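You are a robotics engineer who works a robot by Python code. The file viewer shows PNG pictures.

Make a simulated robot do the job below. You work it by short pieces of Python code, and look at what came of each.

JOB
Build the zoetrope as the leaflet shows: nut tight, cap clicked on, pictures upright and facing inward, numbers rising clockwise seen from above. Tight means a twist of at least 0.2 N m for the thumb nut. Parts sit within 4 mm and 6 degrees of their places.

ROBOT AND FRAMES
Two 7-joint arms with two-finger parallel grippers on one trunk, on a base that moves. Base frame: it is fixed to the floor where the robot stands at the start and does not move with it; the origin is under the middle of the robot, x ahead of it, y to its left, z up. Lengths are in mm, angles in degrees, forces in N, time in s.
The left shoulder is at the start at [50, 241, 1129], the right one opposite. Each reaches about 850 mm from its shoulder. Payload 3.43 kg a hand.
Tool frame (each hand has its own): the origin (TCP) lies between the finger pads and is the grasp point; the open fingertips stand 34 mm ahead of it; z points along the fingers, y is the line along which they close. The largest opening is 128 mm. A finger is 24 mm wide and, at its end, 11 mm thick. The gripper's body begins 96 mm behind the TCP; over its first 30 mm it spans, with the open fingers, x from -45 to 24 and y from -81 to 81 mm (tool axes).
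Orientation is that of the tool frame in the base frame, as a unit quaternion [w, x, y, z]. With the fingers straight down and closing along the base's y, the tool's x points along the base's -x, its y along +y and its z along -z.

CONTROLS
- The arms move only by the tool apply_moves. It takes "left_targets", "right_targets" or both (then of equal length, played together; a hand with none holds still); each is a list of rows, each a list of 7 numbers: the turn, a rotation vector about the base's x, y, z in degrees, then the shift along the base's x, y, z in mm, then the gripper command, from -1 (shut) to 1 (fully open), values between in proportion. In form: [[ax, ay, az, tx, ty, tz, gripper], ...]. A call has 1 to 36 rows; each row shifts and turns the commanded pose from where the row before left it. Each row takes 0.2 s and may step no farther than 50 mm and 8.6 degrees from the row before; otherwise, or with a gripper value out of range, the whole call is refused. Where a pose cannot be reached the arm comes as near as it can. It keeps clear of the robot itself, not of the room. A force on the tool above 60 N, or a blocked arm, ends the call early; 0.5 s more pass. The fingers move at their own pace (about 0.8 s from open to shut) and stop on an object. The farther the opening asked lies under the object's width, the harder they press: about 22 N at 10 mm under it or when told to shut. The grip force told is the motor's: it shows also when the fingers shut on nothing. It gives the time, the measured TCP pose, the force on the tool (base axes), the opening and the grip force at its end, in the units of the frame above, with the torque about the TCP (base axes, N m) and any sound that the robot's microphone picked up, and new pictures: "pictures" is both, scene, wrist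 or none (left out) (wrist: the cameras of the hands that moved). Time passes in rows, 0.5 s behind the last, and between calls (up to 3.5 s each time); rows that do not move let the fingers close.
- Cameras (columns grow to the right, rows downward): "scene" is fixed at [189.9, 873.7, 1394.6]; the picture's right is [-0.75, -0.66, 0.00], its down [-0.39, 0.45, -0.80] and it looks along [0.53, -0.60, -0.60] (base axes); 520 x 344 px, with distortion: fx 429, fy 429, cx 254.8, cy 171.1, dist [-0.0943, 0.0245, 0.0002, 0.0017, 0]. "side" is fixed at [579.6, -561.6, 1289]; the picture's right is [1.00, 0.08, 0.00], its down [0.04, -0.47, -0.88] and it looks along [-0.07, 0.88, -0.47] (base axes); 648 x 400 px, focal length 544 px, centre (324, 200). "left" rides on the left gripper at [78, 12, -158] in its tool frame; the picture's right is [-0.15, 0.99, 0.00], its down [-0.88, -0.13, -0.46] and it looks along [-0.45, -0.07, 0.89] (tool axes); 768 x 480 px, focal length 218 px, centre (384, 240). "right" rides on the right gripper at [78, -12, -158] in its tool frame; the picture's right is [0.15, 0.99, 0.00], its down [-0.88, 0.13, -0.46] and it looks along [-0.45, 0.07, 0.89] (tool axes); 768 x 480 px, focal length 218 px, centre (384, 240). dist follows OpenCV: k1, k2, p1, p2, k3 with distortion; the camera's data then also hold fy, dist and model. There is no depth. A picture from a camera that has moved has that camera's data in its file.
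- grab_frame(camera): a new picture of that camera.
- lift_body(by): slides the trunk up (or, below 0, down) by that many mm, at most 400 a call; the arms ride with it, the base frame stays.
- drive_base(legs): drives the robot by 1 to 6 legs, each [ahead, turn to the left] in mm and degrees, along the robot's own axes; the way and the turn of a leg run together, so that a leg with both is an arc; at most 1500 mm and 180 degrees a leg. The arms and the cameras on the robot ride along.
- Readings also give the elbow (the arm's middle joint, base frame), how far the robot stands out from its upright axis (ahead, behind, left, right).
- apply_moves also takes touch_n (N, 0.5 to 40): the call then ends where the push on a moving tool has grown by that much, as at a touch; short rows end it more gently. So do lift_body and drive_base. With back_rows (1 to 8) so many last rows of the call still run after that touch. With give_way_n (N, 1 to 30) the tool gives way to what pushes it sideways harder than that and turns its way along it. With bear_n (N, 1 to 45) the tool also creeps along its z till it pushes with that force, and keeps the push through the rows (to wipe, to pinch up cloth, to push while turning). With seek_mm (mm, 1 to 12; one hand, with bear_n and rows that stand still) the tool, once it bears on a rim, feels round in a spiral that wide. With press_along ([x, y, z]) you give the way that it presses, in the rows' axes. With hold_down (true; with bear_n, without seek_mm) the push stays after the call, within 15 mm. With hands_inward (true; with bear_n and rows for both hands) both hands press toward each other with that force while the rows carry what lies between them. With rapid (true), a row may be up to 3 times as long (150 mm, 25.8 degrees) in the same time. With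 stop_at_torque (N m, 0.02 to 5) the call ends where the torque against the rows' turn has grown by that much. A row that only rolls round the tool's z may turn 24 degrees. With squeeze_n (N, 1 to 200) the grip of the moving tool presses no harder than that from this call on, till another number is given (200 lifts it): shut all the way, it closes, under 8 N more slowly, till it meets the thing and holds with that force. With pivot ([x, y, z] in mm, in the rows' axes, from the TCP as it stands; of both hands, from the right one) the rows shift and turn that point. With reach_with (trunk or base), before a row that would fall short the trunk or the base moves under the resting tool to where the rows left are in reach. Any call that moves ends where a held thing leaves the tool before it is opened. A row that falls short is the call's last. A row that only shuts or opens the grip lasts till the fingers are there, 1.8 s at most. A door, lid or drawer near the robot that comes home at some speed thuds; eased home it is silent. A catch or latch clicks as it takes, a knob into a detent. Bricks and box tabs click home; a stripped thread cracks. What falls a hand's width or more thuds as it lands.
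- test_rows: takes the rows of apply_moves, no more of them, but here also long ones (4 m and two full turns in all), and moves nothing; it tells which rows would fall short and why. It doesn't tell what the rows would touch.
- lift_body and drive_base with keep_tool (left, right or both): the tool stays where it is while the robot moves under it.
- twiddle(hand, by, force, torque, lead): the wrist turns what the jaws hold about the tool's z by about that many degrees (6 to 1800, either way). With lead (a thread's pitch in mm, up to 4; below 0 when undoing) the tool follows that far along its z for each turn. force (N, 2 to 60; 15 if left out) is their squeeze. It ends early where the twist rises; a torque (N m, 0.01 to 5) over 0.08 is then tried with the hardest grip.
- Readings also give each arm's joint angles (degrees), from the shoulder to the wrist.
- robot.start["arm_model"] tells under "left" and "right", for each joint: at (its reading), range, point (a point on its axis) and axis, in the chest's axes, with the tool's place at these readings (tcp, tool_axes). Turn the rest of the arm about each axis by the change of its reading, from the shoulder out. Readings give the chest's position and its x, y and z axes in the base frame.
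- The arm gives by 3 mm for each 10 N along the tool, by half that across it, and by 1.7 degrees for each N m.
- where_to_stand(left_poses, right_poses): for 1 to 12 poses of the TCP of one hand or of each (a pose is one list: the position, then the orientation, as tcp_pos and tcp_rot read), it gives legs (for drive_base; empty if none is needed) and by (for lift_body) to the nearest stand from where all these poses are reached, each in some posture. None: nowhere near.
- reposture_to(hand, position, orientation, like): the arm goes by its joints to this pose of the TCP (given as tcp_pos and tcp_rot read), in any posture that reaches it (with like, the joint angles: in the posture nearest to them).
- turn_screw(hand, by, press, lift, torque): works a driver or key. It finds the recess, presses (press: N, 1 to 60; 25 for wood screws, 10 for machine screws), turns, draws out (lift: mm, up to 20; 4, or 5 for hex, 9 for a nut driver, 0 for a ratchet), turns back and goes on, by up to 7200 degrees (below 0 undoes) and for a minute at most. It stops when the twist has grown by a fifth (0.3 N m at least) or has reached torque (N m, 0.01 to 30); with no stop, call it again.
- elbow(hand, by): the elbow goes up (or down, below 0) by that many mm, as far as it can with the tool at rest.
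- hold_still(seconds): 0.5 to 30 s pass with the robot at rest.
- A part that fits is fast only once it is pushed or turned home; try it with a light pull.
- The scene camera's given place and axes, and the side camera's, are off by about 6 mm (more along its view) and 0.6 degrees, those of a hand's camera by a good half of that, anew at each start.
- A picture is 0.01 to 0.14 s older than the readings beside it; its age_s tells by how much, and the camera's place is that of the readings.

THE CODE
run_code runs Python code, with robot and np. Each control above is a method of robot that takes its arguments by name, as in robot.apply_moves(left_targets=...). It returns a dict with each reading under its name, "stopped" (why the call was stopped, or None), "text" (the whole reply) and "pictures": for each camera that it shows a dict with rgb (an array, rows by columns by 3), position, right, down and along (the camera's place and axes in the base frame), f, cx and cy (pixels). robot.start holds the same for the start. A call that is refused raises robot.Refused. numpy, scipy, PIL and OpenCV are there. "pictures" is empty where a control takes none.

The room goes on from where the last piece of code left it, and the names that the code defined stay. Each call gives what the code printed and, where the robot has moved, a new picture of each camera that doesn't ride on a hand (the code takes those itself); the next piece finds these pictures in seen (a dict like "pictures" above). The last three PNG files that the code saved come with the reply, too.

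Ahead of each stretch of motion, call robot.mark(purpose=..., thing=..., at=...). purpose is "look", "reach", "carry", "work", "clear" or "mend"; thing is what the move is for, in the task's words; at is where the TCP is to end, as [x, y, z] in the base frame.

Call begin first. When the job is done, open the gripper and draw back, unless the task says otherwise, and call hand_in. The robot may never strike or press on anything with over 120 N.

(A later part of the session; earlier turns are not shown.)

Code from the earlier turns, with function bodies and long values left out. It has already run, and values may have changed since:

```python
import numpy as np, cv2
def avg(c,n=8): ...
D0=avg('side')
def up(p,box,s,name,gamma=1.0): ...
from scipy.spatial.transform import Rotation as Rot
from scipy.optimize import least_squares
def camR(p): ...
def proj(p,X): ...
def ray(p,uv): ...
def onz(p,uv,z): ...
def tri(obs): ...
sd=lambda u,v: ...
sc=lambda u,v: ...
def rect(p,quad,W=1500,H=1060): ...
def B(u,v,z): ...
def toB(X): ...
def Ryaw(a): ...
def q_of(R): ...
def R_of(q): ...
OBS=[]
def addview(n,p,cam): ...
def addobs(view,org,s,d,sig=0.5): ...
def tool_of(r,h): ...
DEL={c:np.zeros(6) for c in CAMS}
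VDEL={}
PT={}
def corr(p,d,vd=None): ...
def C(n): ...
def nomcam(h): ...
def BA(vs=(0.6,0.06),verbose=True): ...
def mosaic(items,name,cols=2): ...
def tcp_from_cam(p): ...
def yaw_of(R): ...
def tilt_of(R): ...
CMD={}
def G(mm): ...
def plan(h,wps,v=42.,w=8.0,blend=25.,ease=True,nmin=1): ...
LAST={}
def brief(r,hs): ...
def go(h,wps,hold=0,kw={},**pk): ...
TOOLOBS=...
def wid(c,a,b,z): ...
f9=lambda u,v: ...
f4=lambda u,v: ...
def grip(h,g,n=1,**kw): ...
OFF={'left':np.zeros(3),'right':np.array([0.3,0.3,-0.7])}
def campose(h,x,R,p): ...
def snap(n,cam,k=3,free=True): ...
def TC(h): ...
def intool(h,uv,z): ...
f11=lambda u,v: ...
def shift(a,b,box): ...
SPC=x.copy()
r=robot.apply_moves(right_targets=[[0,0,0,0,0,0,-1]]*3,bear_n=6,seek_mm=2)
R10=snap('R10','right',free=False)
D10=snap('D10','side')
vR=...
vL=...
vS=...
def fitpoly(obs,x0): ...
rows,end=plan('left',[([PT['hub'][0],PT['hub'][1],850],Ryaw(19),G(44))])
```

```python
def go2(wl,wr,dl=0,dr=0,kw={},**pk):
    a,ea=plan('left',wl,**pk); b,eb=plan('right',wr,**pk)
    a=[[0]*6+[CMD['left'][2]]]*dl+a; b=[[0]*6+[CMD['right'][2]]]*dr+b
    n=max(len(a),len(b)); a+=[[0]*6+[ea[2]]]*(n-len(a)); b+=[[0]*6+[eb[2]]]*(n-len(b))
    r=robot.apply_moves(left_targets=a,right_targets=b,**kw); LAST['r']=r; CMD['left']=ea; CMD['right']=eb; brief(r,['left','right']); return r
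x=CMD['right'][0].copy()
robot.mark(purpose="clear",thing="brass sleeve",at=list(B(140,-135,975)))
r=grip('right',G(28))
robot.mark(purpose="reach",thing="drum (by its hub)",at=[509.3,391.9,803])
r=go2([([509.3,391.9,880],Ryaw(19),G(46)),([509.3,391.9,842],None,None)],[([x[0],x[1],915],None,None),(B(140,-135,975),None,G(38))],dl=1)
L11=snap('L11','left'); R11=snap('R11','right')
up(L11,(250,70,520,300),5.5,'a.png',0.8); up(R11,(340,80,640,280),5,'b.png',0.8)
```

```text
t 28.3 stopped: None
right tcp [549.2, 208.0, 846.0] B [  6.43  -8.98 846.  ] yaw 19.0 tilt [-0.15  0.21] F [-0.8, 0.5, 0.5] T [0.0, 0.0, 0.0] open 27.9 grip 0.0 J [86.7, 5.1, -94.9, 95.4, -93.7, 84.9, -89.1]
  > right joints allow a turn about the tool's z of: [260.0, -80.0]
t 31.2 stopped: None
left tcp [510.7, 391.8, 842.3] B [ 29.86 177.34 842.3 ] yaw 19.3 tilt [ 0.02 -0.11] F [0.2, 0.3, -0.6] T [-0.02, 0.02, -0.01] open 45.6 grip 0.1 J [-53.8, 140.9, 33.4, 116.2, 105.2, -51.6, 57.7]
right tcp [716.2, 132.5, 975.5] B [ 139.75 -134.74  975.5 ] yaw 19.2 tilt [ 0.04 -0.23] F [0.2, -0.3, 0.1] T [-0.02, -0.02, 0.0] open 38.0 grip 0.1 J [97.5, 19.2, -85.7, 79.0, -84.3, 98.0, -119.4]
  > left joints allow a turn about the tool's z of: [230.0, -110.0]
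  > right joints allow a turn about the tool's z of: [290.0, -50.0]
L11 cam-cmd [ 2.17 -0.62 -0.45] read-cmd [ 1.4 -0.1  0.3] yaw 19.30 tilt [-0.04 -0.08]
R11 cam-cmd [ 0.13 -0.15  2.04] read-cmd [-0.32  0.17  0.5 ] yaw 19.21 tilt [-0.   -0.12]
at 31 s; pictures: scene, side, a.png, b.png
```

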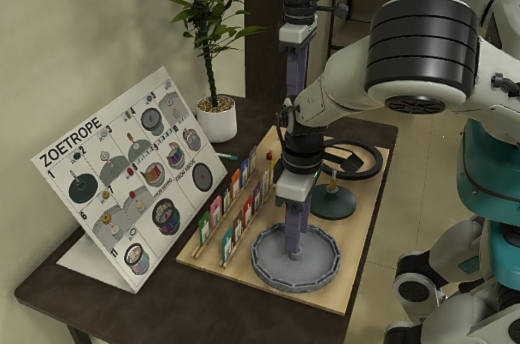

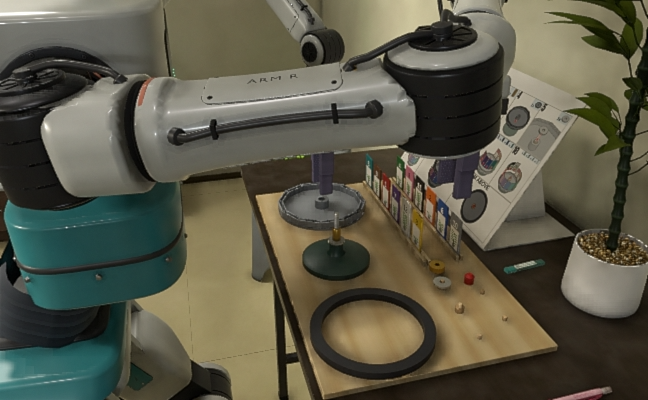

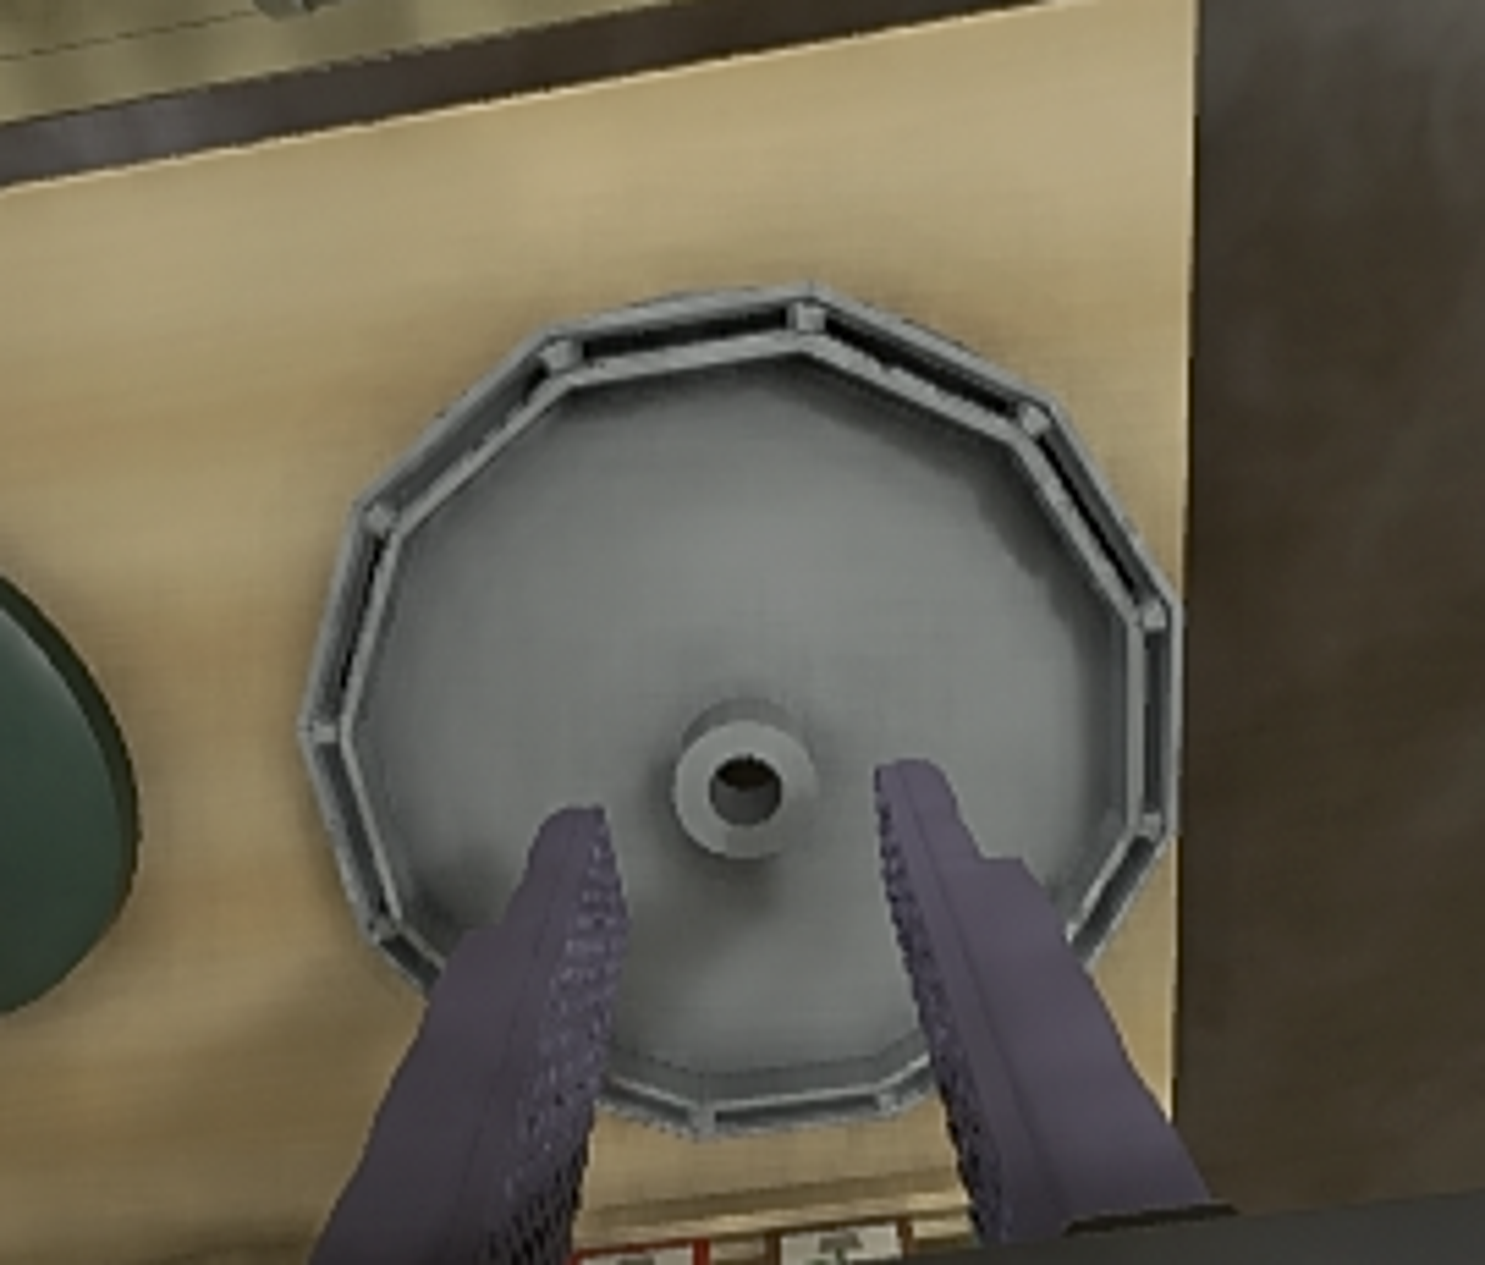

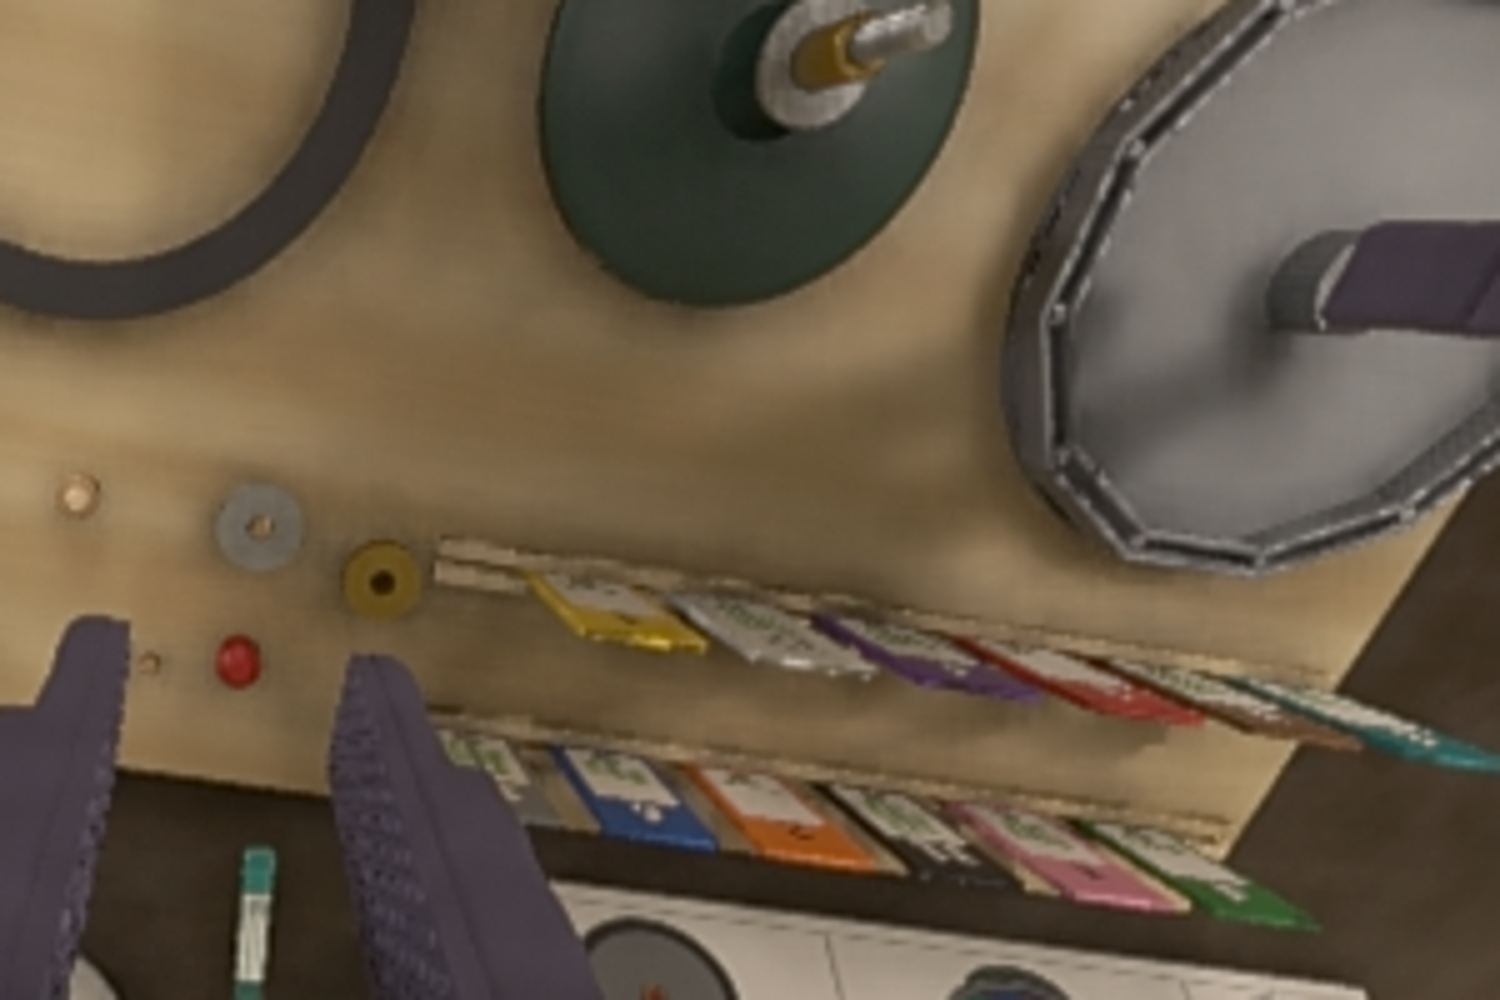

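```python
addobs('L11',(250,70),5.5,dict(hub=(745,790)),0.25)
addobs('R11',(340,80),5,dict(w1=(260,526),nut=(382,581),cap=(237,664),sp=(932,19),greenL=(1320,928),yelR=(585,640)),0.4)
TOOLOBS+=[('left',[11.5,-23.3,33.5],np.array([250+604/5.5,70+810/5.5]),0.6),('left',[11.5,23.3,33.5],np.array([250+876/5.5,70+768/5.5]),0.6),('left',[-11.5,-23.3,33.5],np.array([250+630/5.5,70+918/5.5]),0.6)]
vL11=[(250+u/5.5,70+v/5.5) for u,v in [(806,318),(1032,418),(1154,614),(1151,826),(888,1100),(703,1118),(380,930),(323,733),(378,520),(561,353)]]
vR11=[(340+u/5,80+v/5) for u,v in [(1133,150),(1055,318),(1060,456),(1135,545),(1259,560),(1408,517)]]
pf,_=fitpoly([(C('R4'),vR),(C('L0'),vL),(C('S0'),vS),(C('L11'),vL11)],[509,392,778,82])
a=np.radians(pf[4]%30+30*np.arange(12)); VX=np.c_[pf[0]+pf[3]*np.cos(a),pf[1]+pf[3]*np.sin(a),np.full(12,pf[2])]
for n,vs,sg in(('R4',vR,.6),('L0',vL,.6),('S0',vS,.6),('L11',vL11,.35),('R11',vR11,.5)):
    pp=proj(C(n),VX)
    for v in vs: OBS.append((n,'dv%d'%np.argmin(((pp-v)**2).sum(1)),np.array(v),sg))
BA(verbose=False); print(DEL); print({k:VDEL[k] for k in('L11','R11')})
for k in('hub','sp','boss','w1','nut','cap','bFL'): print(k,PT[k])
dv=np.array([PT['dv%d'%i] for i in range(12)]); print(dv.mean(0),np.linalg.norm((dv-dv.mean(0))[:,:2],axis=1),dv[:,2])
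c=C('L11'); g=lambda u,v:(250+u/5.5,70+v/5.5)
print('hub dia',wid(c,g(674,800),g(816,780),783),'hole',wid(c,g(709,795),g(782,785),783))
print('slot w',wid(c,g(684,324),g(688,346),778),'slot len',wid(c,g(582,349),g(789,319),778),'walls',wid(c,g(680,303),g(691,365),778))
print('hub in tool',intool('left',g(745,790),L11['x'][2]-PT['hub'][2]))
h=PT['hub']; sp=PT['sp']
rows,end=plan('left',[([h[0],h[1],803],None,None),([h[0],h[1],910],None,None),([sp[0],sp[1],910],None,None),([sp[0],sp[1],846],None,None)]); print(robot.test_rows(left_targets=rows)['text'])
```

```text
{'scene': array([-3.51,  0.06,  0.75,  0.31, -0.04, -0.18]), 'side': array([ 2.32,  0.32, -3.14, -0.1 ,  0.25,  0.07]), 'left': array([-2.37, -2.48, -3.07, -0.11,  0.12,  0.08]), 'right': array([-2.5 ,  0.56,  8.52, -0.27,  0.01, -0.09])}
{'L11': array([ 0.18,  0.49,  0.3 ,  0.01, -0.01,  0.02]), 'R11': array([-0.5 ,  1.01,  0.24,  0.03,  0.03,  0.01])}
hub [509.47 391.66 782.4 ]
sp [548.01 208.4  852.91]
boss [547.84 209.11 800.16]
w1 [719.63 146.81 770.91]
nut [716.11 191.16 773.42]
cap [763.57 162.29 775.44]
bFL [367.4  439.38 759.37]
[509.41 391.86 777.32] [83.01 82.76 83.51 82.   82.04 82.41 82.24 82.25 82.33 82.82 83.19 82.82] [776.29 776.49 776.3  778.23 779.09 776.99 777.97 777.19 777.38 776.74 777.7  777.47]
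hub dia 27.749074365073263 hole 14.256640497626746
slot w 3.34247000383936 slot len 34.952125089793284 walls 9.405851149728145
hub in tool [ 1.27 -0.14 59.56]
left hand would fall short: row 8, 9, 10, 11, 12 (row 8: joint 1, 2 at its end (1 is at the shoulder); short by 21.0 mm and 0.0 degrees; another posture of the arm reaches the last pose; with reach_with the robot looks for a place from which the rows are in reach)
at 31 s; pictures: scene, side
```

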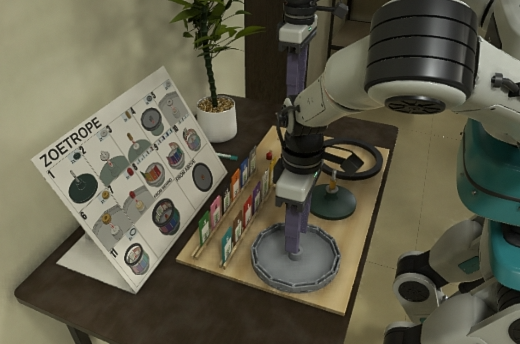

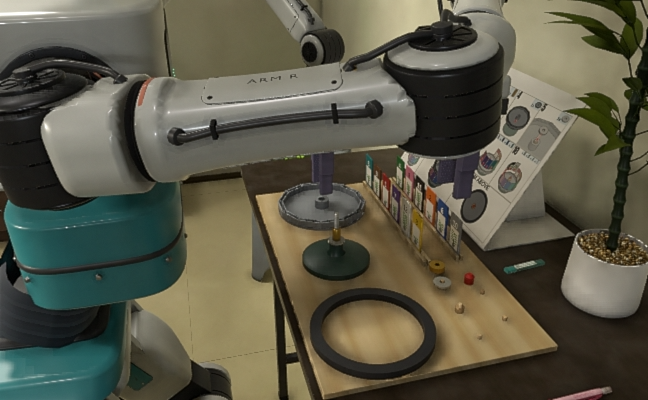

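```python
AM=robot.start['arm_model']
def fk(h,J,chest=None):
    m=AM[h]; R=Rot.identity(); t=np.zeros(3); pts=[]
    for i in range(7):
        p=np.array(m['point'][i]); a=np.array(m['axis'][i]); pts.append(R.apply(p)+t)
        Ri=Rot.from_rotvec(a/np.linalg.norm(a)*np.radians(J[i]-m['at'][i]))
        t=R.apply(p-Ri.apply(p))+t; R=R*Ri
    x=R.apply(m['tcp'])+t; Rt=R*Rot.from_matrix(np.array(m['tool_axes']).T)
    cp=np.array([208.,34.,1128.5]) if chest is None else chest; Rc=Rot.from_euler('z',19.3,degrees=True)
    return Rc.apply(x)+cp,Rc*Rt,Rc.apply(np.array(pts))+cp
print(fk('left',r['left_joint angles'])[0],r['left_tcp_pos'],r['chest position'],r['left_elbow'])
def ik(h,x,R,J0,w=0.02):
    lo,hi=np.array(AM[h]['range']).T
    def f(J):
        p,Rr,_=fk(h,J); return np.r_[p-x,3*np.degrees((Rr*R.inv()).as_rotvec()),w*(J-J0)]
    s=least_squares(f,np.clip(J0,lo+1,hi-1),bounds=(lo,hi)); return s.x,np.abs(s.fun[:6]).max()
Jc=np.array(r['left_joint angles']); x1=np.array([509.4,391.7,960])
Js,_=ik('left',x1,Ryaw(19),Jc); print('start',Js)
for J0 in ([85,25,-90,110,90,-85,0],[85,25,-90,110,-90,85,0],[85,25,90,110,90,-85,0],[85,25,90,110,-90,85,0],[85,25,90,110,90,85,0]):
    J,e=ik('left',x1,Ryaw(19),np.array(J0,float)); print(J,round(e,1),'elbow',toB(fk('left',J)[2][3]))
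    if e<1:
        for nm,X,yw in (('spindle',B(5,-7,846),19),('slot',B(85,-7,880),109),('slot',B(85,-7,880),-71),('grey',B(207,-37,850),109),('teal',B(147,232,850),109),('teal',B(147,232,850),-71)):
            J2=J.copy(); J2[6]+=yw-19; J2,e2=ik('left',X,Ryaw(yw),J2); print('    ',nm,yw,J2,round(e2,1))
        print('   path',[np.round(toB(fk('left',Js+s*(J-Js))[0])).tolist() for s in (.2,.4,.6,.8)])
```

```text
[509.31 391.15 842.4 ] [510.7, 391.8, 842.3] [209.2, 34.3, 1126.5] [312.2, 523.1, 1258.1]
start [-39.62 136.45  40.19 115.58 118.37 -68.19  50.49]
[ 97.7   55.88 -86.23 115.57  98.33 -97.24  60.07] 0.0 elbow [-136.9   425.42 1155.29]
     spindle 19 [ 84.94  24.39 -93.23 110.45  83.82 -86.63  86.08] 0.0
     slot 109 [ 89.41  20.75 -91.48  92.85  89.36 -88.34 161.82] 0.0
     slot -71 [ 89.41  20.75 -91.48  92.85  89.36 -88.34 -18.18] 0.0
     grey 109 [ 86.71   0.86 -93.03  47.32  89.67 -85.49 136.27] 0.0
     teal 109 [ 86.72  47.88 -92.8   85.26  88.24 -84.61 127.23] 0.0
     teal -71 [ 86.72  47.88 -92.8   85.26  88.24 -84.61 -52.77] 0.0
   path [[15.0, 315.0, 996.0], [-15.0, 351.0, 971.0], [-9.0, 300.0, 937.0], [11.0, 221.0, 934.0]]
[  92.5    55.52  -80.    115.57  -83.44  100.24 -119.52] 0.0 elbow [-134.02  424.39 1140.32]
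     spindle 19 [ 80.73  24.45 -88.72 110.45 -98.8   90.54 -94.44] 0.0
     slot 109 [ 85.82  20.7  -86.93  92.84 -93.82  91.78 -18.32] 0.0
     slot -71 [ 110.43   16.93 -116.88  107.46  -90.03   65.42 -172.  ] 36.0
     grey 109 [ 85.     0.89 -89.04  47.32 -94.28  87.25 -43.8 ] 0.0
     teal 109 [ 82.82  47.87 -86.99  85.25 -94.6   87.29 -52.93] 0.0
     teal -71 [ 120.83   36.68 -147.    114.11 -113.22   49.2  -172.  ] 65.3
   path [[184.0, 297.0, 1090.0], [181.0, 295.0, 1200.0], [96.0, 170.0, 1180.0], [2.0, 87.0, 1044.0]]
[  90.13  -23.    147.     19.39  164.   -115.      7.32] 138.6 elbow [ -33.85   69.33 1112.5 ]
[   8.63    2.67    9.91  143.63 -164.    115.    172.  ] 113.5 elbow [-258.32  197.13  825.42]
[143.12 -23.   147.   109.92  51.24  65.87 129.82] 34.0 elbow [-136.39   68.79 1350.19]
at 31 s; pictures: none, as the robot has not moved
```

```python
robot.mark(purpose="mend",thing="left arm's posture (shoulder at its limit), for the drum",at=[509.4,391.7,915])
r=go('left',[([509.4,391.7,935],None,None)])
xe=np.array([509.4,391.7,915.])
JA,_=ik('left',xe,Ryaw(19),np.array([95,55,-88,115,95,-92,60.])); print(JA)
r=robot.reposture_to(hand='left',position=list(xe),orientation=q_of(Ryaw(19)),like=[float(a) for a in JA]); LAST['r']=r; brief(r,['left','right'])
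CMD['left']=[xe,Ryaw(19),G(46)]
L12=snap('L12','left'); up(L12,(250,70,520,300),5.5,'a.png',0.8)
print('hub pred',(proj(C('L12'),PT['hub'])-[250,70])*5.5)
```

```text
t 32.5 stopped: None
left tcp [510.3, 392.7, 935.4] B [ 29.78 178.32 935.4 ] yaw 19.3 tilt [ 0.02 -0.11] F [0.6, -0.1, -0.1] T [0.03, -0.02, -0.02] open 45.6 grip 0.1 J [-41.7, 137.5, 38.0, 116.3, 116.4, -64.2, 51.6]
  > left joints allow a turn about the tool's z of: [230.0, -120.0]
[ 93.46  56.55 -89.77 116.88  93.11 -91.91  60.1 ]
t 37.4 stopped: None
left tcp [509.3, 391.3, 916.3] B [ 28.38 177.32 916.3 ] yaw 19.0 tilt [0. 0.] F [0.1, -0.4, 0.2] T [-0.02, 0.01, -0.02] open 45.6 grip 0.1 J [89.9, 56.5, -85.5, 117.3, 91.9, -93.9, 60.5]
right tcp [716.1, 132.5, 975.3] B [ 139.65 -134.71  975.3 ] yaw 19.2 tilt [ 0.04 -0.23] F [0.0, 0.0, 0.4] T [-0.01, 0.01, 0.0] open 38.0 grip 0.0 J [97.4, 19.2, -85.8, 79.1, -84.4, 97.9, -119.4]
L12 cam-cmd [-0.42  0.08  1.48] read-cmd [-0.1 -0.4  1.3] yaw 19.00 tilt [-0.01 -0.02]
hub pred [[743.99 691.81]]
at 37 s; pictures: scene, side, a.png
```

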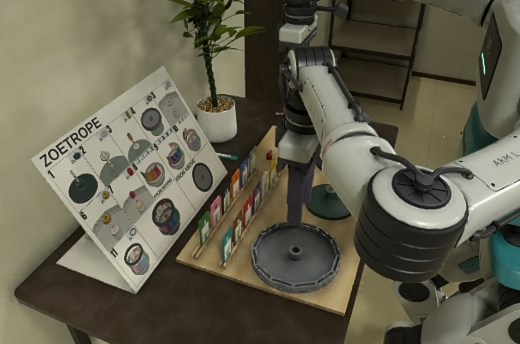

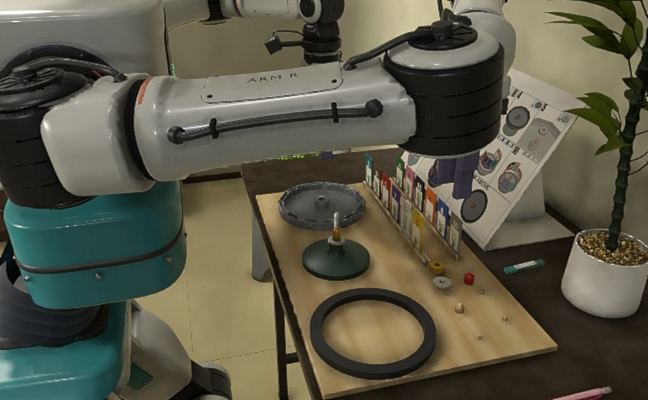

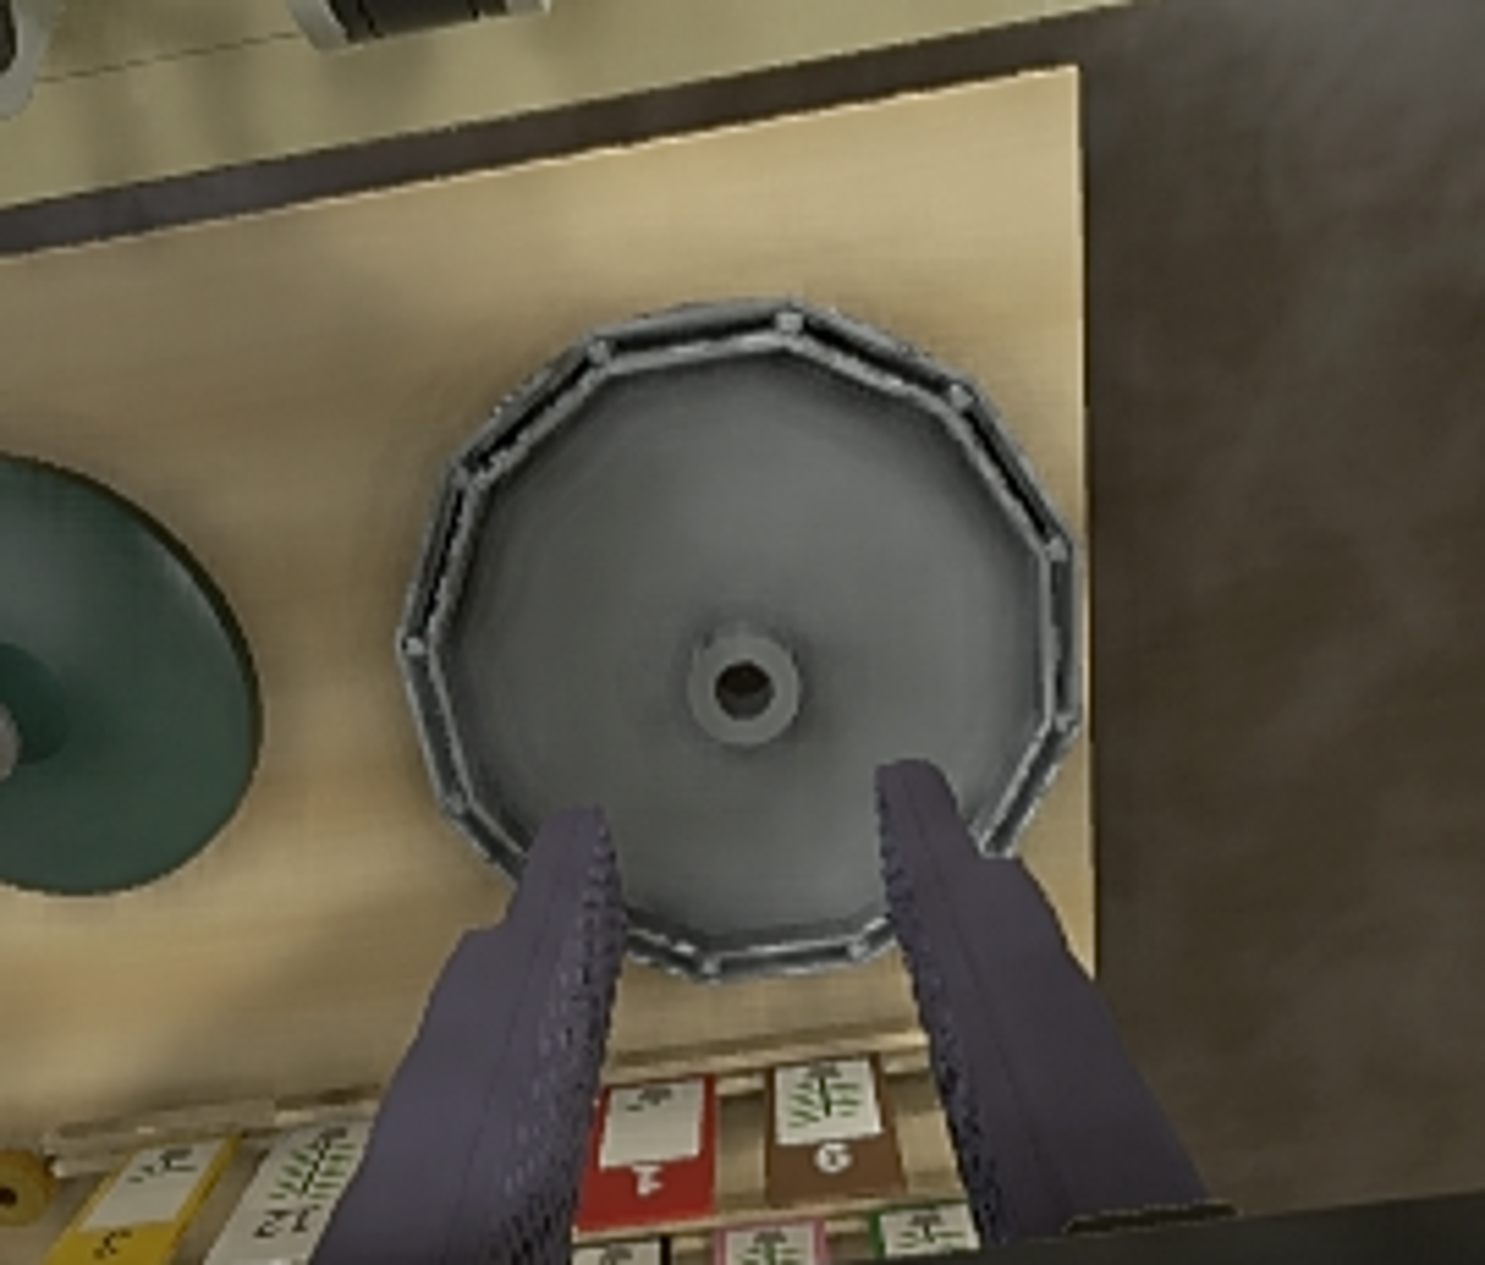

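```python
OFF['left']=np.array([0,0,1.0])
addobs('L12',(250,70),5.5,dict(hub=(744,690),bFL=(1077,66),nut=(5,1195)),0.35)
pp=proj(C('L12'),VX)
for u,v in [(789,321),(958,397),(1055,548),(1063,722),(857,950),(708,967),(455,805),(414,647),(470,468),(599,350)]:
    v=np.array([250+u/5.5,70+v/5.5]); OBS.append(('L12','dv%d'%np.argmin(((pp-v)**2).sum(1)),v,0.4))
robot.mark(purpose="reach",thing="drum (by its hub)",at=[509.4,391.7,803])
r=go('left',[([509.4,391.8,802],None,G(42))],v=35)
r=grip('left',-1)
L13=snap('L13','left')
sp=(PT['sp']+PT['boss'])/2
robot.mark(purpose="carry",thing="drum",at=[sp[0],sp[1],846])
x=CMD['left'][0]; t=np.array([sp[0],sp[1],903.])
r=go('left',[([x[0],x[1],920],None,None),(t+[0,0,17],None,None),(t,None,None)],v=34,blend=35,hold=1)
L14=snap('L14','left'); D14=snap('D14','side'); R14=snap('R14','right'); S14=snap('S14','scene')
mosaic([(L13,(355,190,420,260),11,.7),(L14,(355,190,420,260),11,.7)],'a.png')
mosaic([(D14,(260,150,410,290),5.5,.7),(R14,(430,20,620,200),4.3,.7)],'b.png')
```

```text
t 38.9 stopped: None
left tcp [510.7, 393.4, 801.0] B [ 30.38 178.85 801.  ] yaw 19.0 tilt [-0.09 -0.13] F [0.5, 0.1, -0.6] T [0.01, -0.02, -0.04] open 42.6 grip 0.1 J [78.6, 55.3, -93.5, 114.5, 78.8, -81.2, 59.9]
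  > left joints allow a turn about the tool's z of: [230.0, -110.0]
t 39.8 stopped: None
left tcp [510.5, 393.5, 800.9] B [ 30.23 179.01 800.9 ] yaw 19.0 tilt [-0.09 -0.13] F [0.6, 1.3, -0.3] T [-0.08, -0.12, -0.03] open 27.5 grip 22.5 J [78.6, 55.4, -93.5, 114.5, 78.8, -81.1, 59.9]
  > left joints allow a turn about the tool's z of: [230.0, -110.0]
L13 cam-cmd [ 1.53  0.3  -0.11] read-cmd [ 1.1  1.7 -1.1] yaw 19.04 tilt [-0.08 -0.12]
t 42.8 stopped: None
left tcp [547.4, 208.3, 903.2] B [  4.82  -8.11 903.2 ] yaw 19.0 tilt [-0.09 -0.13] F [0.3, -0.4, -2.0] T [-0.03, 0.0, -0.01] open 27.5 grip 22.0 J [91.1, 24.1, -88.7, 110.8, 91.7, -91.2, 86.5]
  > left joints allow a turn about the tool's z of: [250.0, -80.0]
L14 cam-cmd [ 1.3  -0.58  1.8 ] read-cmd [-0.53 -0.46  0.2 ] yaw 19.03 tilt [-0.11 -0.1 ]
R14 cam-cmd [ 0.22 -0.2   1.72] read-cmd [-0.22  0.17  0.2 ] yaw 19.20 tilt [-0.   -0.13]
at 43 s; pictures: scene, side, a.png, b.png
```

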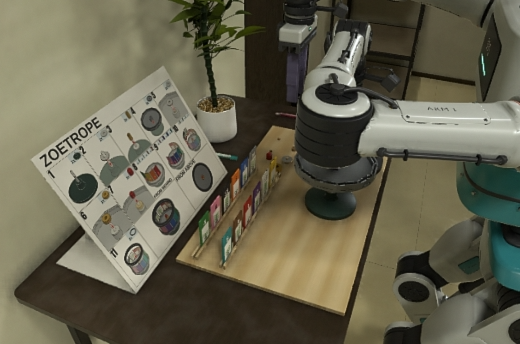

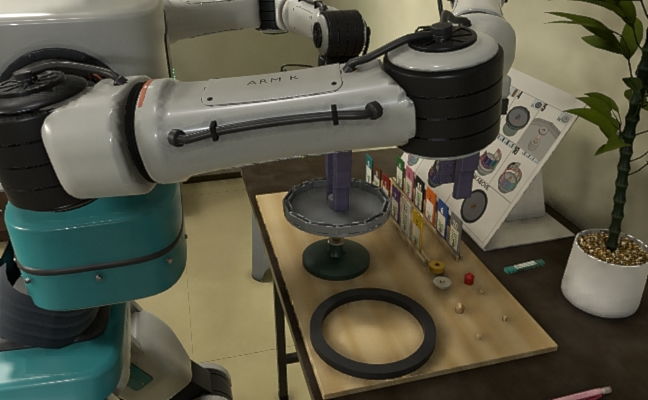

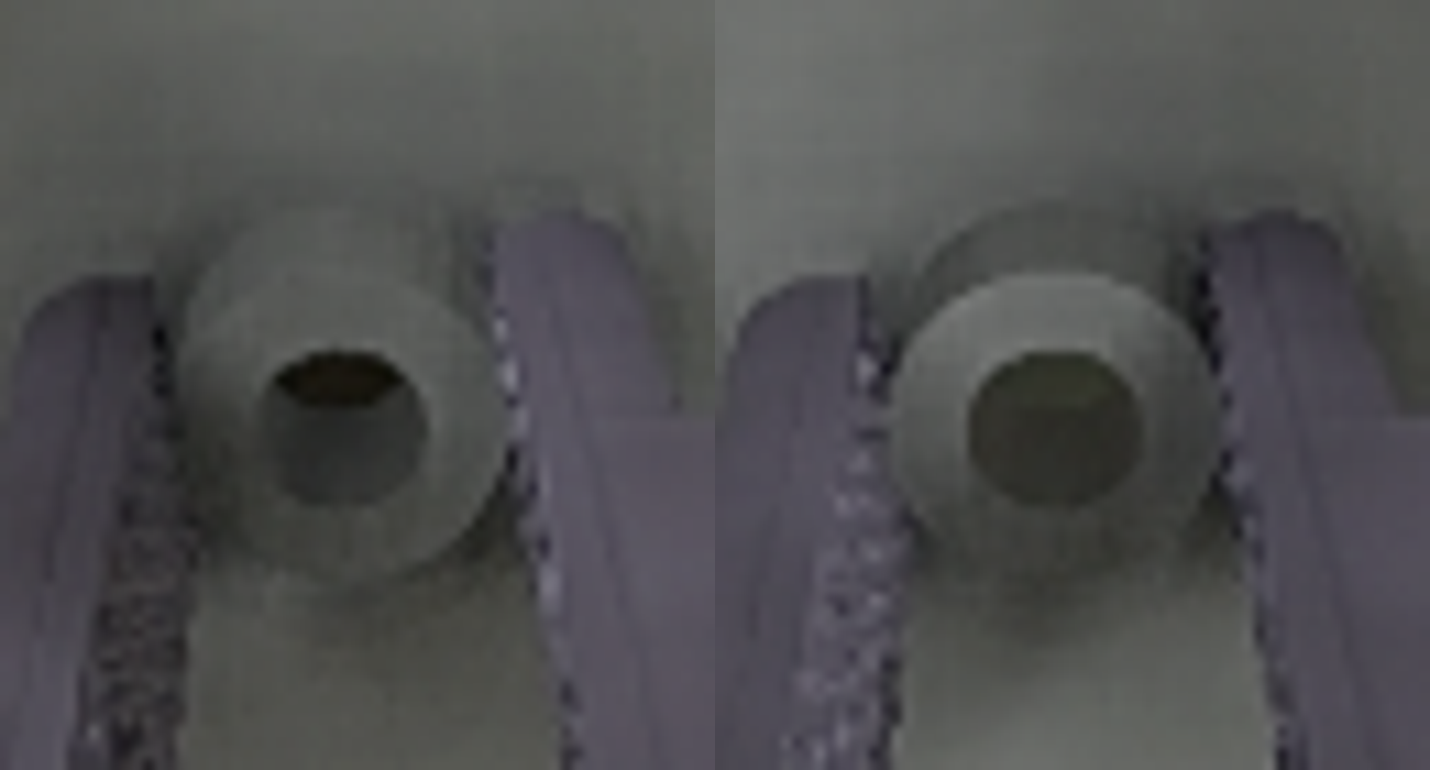

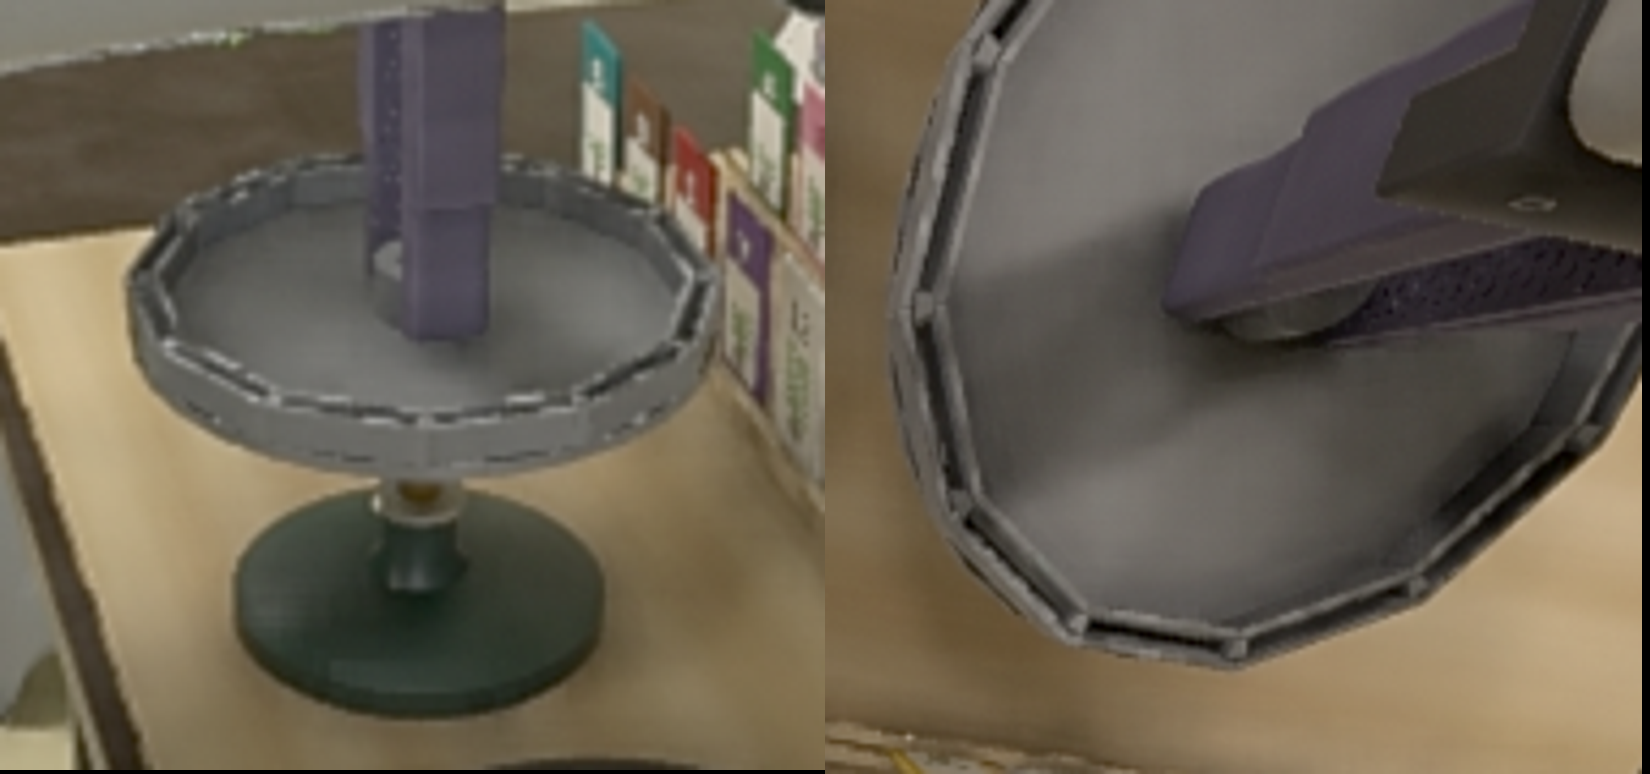

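```python
g11=lambda u,v:(355+u/11,190+v/11)
ht=intool('left',g11(1055-715,429),19.2); print('hub in tool',ht)
x=CMD['left'][0]-Ryaw(19).apply(ht*[1,1,0])
r=go('left',[(x+[0,0,-5],None,None),([x[0],x[1],870.5],None,None)],v=5,ease=False,blend=1,kw=dict(touch_n=4))
L15=snap('L15','left',6); 
mosaic([(L15,(368,210,404,246),22,.55)],'a.png',1)
```

```text
hub in tool [ 1.58 -0.01 19.2 ]
t 44.5 stopped: None
left tcp [549.7, 208.6, 869.3] B [  7.09  -8.58 869.3 ] yaw 19.0 tilt [-0.21 -0.15] F [-0.3, 0.4, -1.6] T [-0.01, 0.0, -0.03] open 27.5 grip 21.9 J [87.6, 24.0, -91.4, 110.5, 87.3, -88.6, 86.2]
  > left joints allow a turn about the tool's z of: [250.0, -90.0]
L15 cam-cmd [ 0.79 -0.85 -0.17] read-cmd [ 0.29 -0.68 -1.2 ] yaw 18.98 tilt [-0.23 -0.13]
at 45 s; pictures: scene, side, a.png
```

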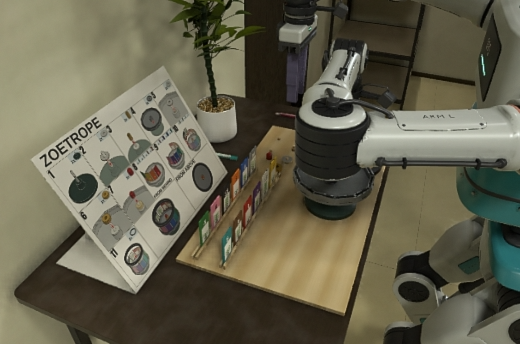

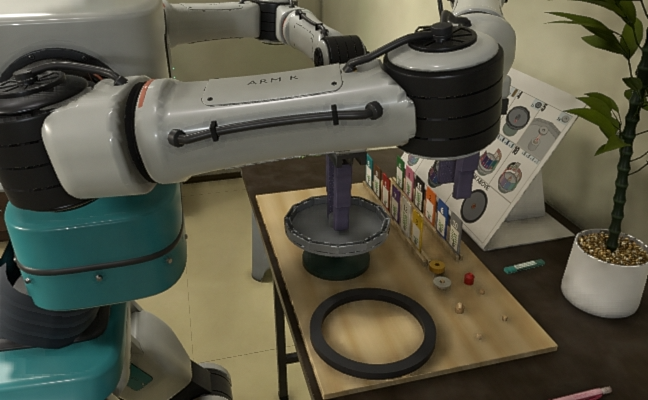

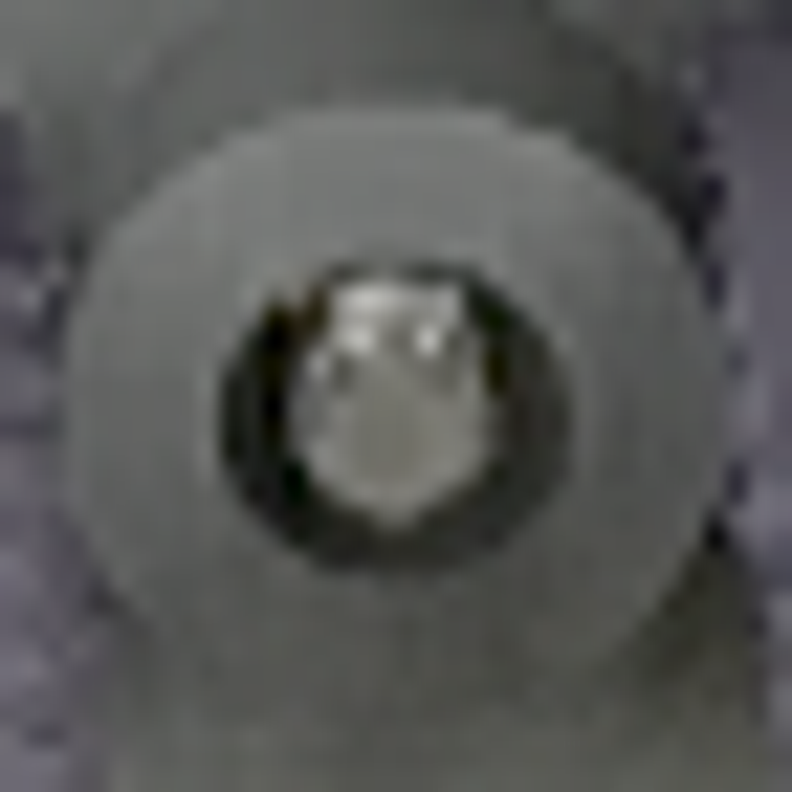

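```python
robot.mark(purpose="work",thing="drum (seat it on the sleeve)",at=[549.4,209,845])
r=go('left',[(CMD['left'][0]*[1,1,0]+[0,0,842],None,None)],v=4,ease=False,kw=dict(touch_n=7))
L16=snap('L16','left',4,free=False); 
mosaic([(L16,(360,205,412,265),14,.55)],'a.png',1)
```

```text
t 47.0 stopped: stopped in row 8 (left hand): the force on the tool changed by as much as was asked; the commanded pose now lies on the row's line, as far along as the tool got
left tcp [549.8, 209.1, 844.1] B [  7.35  -8.14 844.1 ] yaw 19.0 tilt [-0.09 -0.13] F [-0.3, 0.1, -0.2] T [-0.02, -0.02, -0.02] open 27.5 grip 21.2 J [85.1, 24.1, -93.2, 110.1, 84.1, -86.7, 86.0]
  > left joints allow a turn about the tool's z of: [250.0, -90.0]
  > stopped in row 8 (left hand): the force on the tool changed by as much as was asked; the commanded pose now lies on the row's line, as far along as the tool got
L16 cam-cmd [-0.36 -0.09  1.99] read-cmd [0. 0. 0.] yaw 18.97 tilt [-0.15 -0.12]
at 47 s; pictures: scene, side, a.png
```

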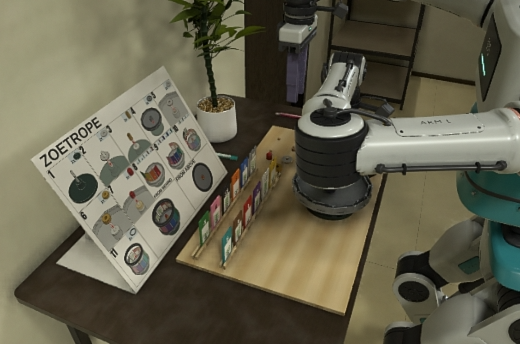

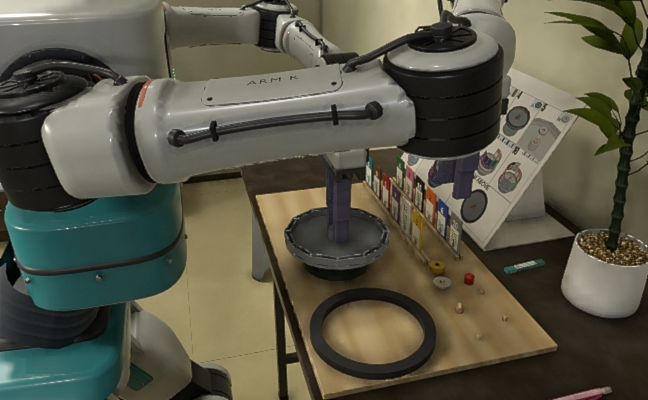

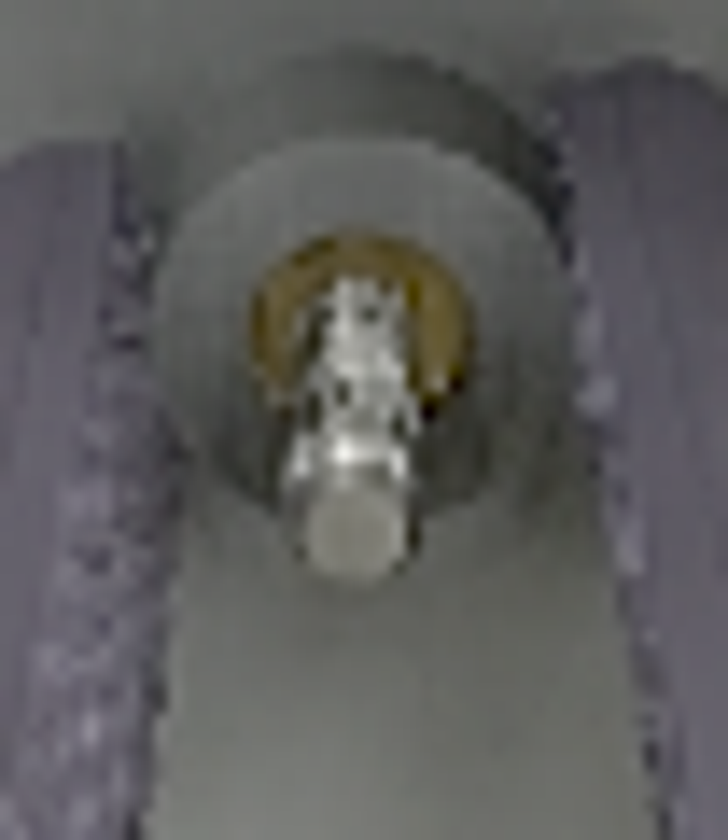

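```python
CMD['left']=[np.array([549.41,209.28,845.]),Ryaw(19),-1]
x=CMD['left'][0].copy()
robot.mark(purpose="clear",thing="drum",at=list(B(130,245,955)))
r=grip('left',G(42))
w=PT['w1']-OFF['right']
robot.mark(purpose="reach",thing="second washer",at=[w[0],w[1],798])
r=go2([([x[0],x[1],910],None,None),(B(130,245,955),Ryaw(-71),G(22))],[([w[0],w[1],890],Ryaw(50),None),([w[0],w[1],835],None,None)],dr=4)
L17=snap('L17','left'); R17=snap('R17','right')
up(L17,(230,90,560,320),4.5,'a.png',0.8); up(R17,(330,160,490,270),9,'b.png',0.8)
print((proj(C('R17'),[PT['w1'],PT['nut'],PT['cap']])-[330,160])*9)
```

```text
t 47.5 stopped: None
left tcp [549.9, 209.1, 844.1] B [  7.45  -8.17 844.1 ] yaw 19.0 tilt [-0.09 -0.13] F [-0.1, 0.1, -0.4] T [0.01, -0.02, 0.03] open 42.6 grip 0.0 J [85.1, 24.1, -93.2, 110.1, 84.1, -86.7, 86.0]
  > left joints allow a turn about the tool's z of: [250.0, -90.0]
t 50.9 stopped: None
left tcp [583.8, 489.8, 954.0] B [130.89 246.2  954.  ] yaw -70.9 tilt [ 0.12 -0.23] F [1.0, 0.4, 0.1] T [-0.01, 0.01, 0.02] open 22.7 grip 0.0 J [93.0, 51.6, -83.1, 89.3, 91.9, -99.1, -52.4]
right tcp [718.4, 146.5, 837.0] B [ 146.39 -122.22  837.  ] yaw 50.4 tilt [ 0.05 -0.1 ] F [0.4, 0.0, -0.1] T [0.01, -0.02, 0.01] open 38.0 grip 0.2 J [84.6, 17.2, -92.0, 77.1, -94.2, 85.3, -150.9]
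  > left joints allow a turn about the tool's z of: [120.0, -220.0]
  > right joints allow a turn about the tool's z of: [320.0, -20.0]
L17 cam-cmd [0.51 0.78 0.66] read-cmd [ 0.45  1.42 -1.  ] yaw -70.91 tilt [ 0.21 -0.18]
R17 cam-cmd [-1.32  0.87  3.01] read-cmd [-0.93 -0.01  2.  ] yaw 50.44 tilt [-0.02 -0.02]
[[501.91 435.31]
 [712.27 723.99]
 [257.07 729.85]]
at 51 s; pictures: scene, side, a.png, b.png
```

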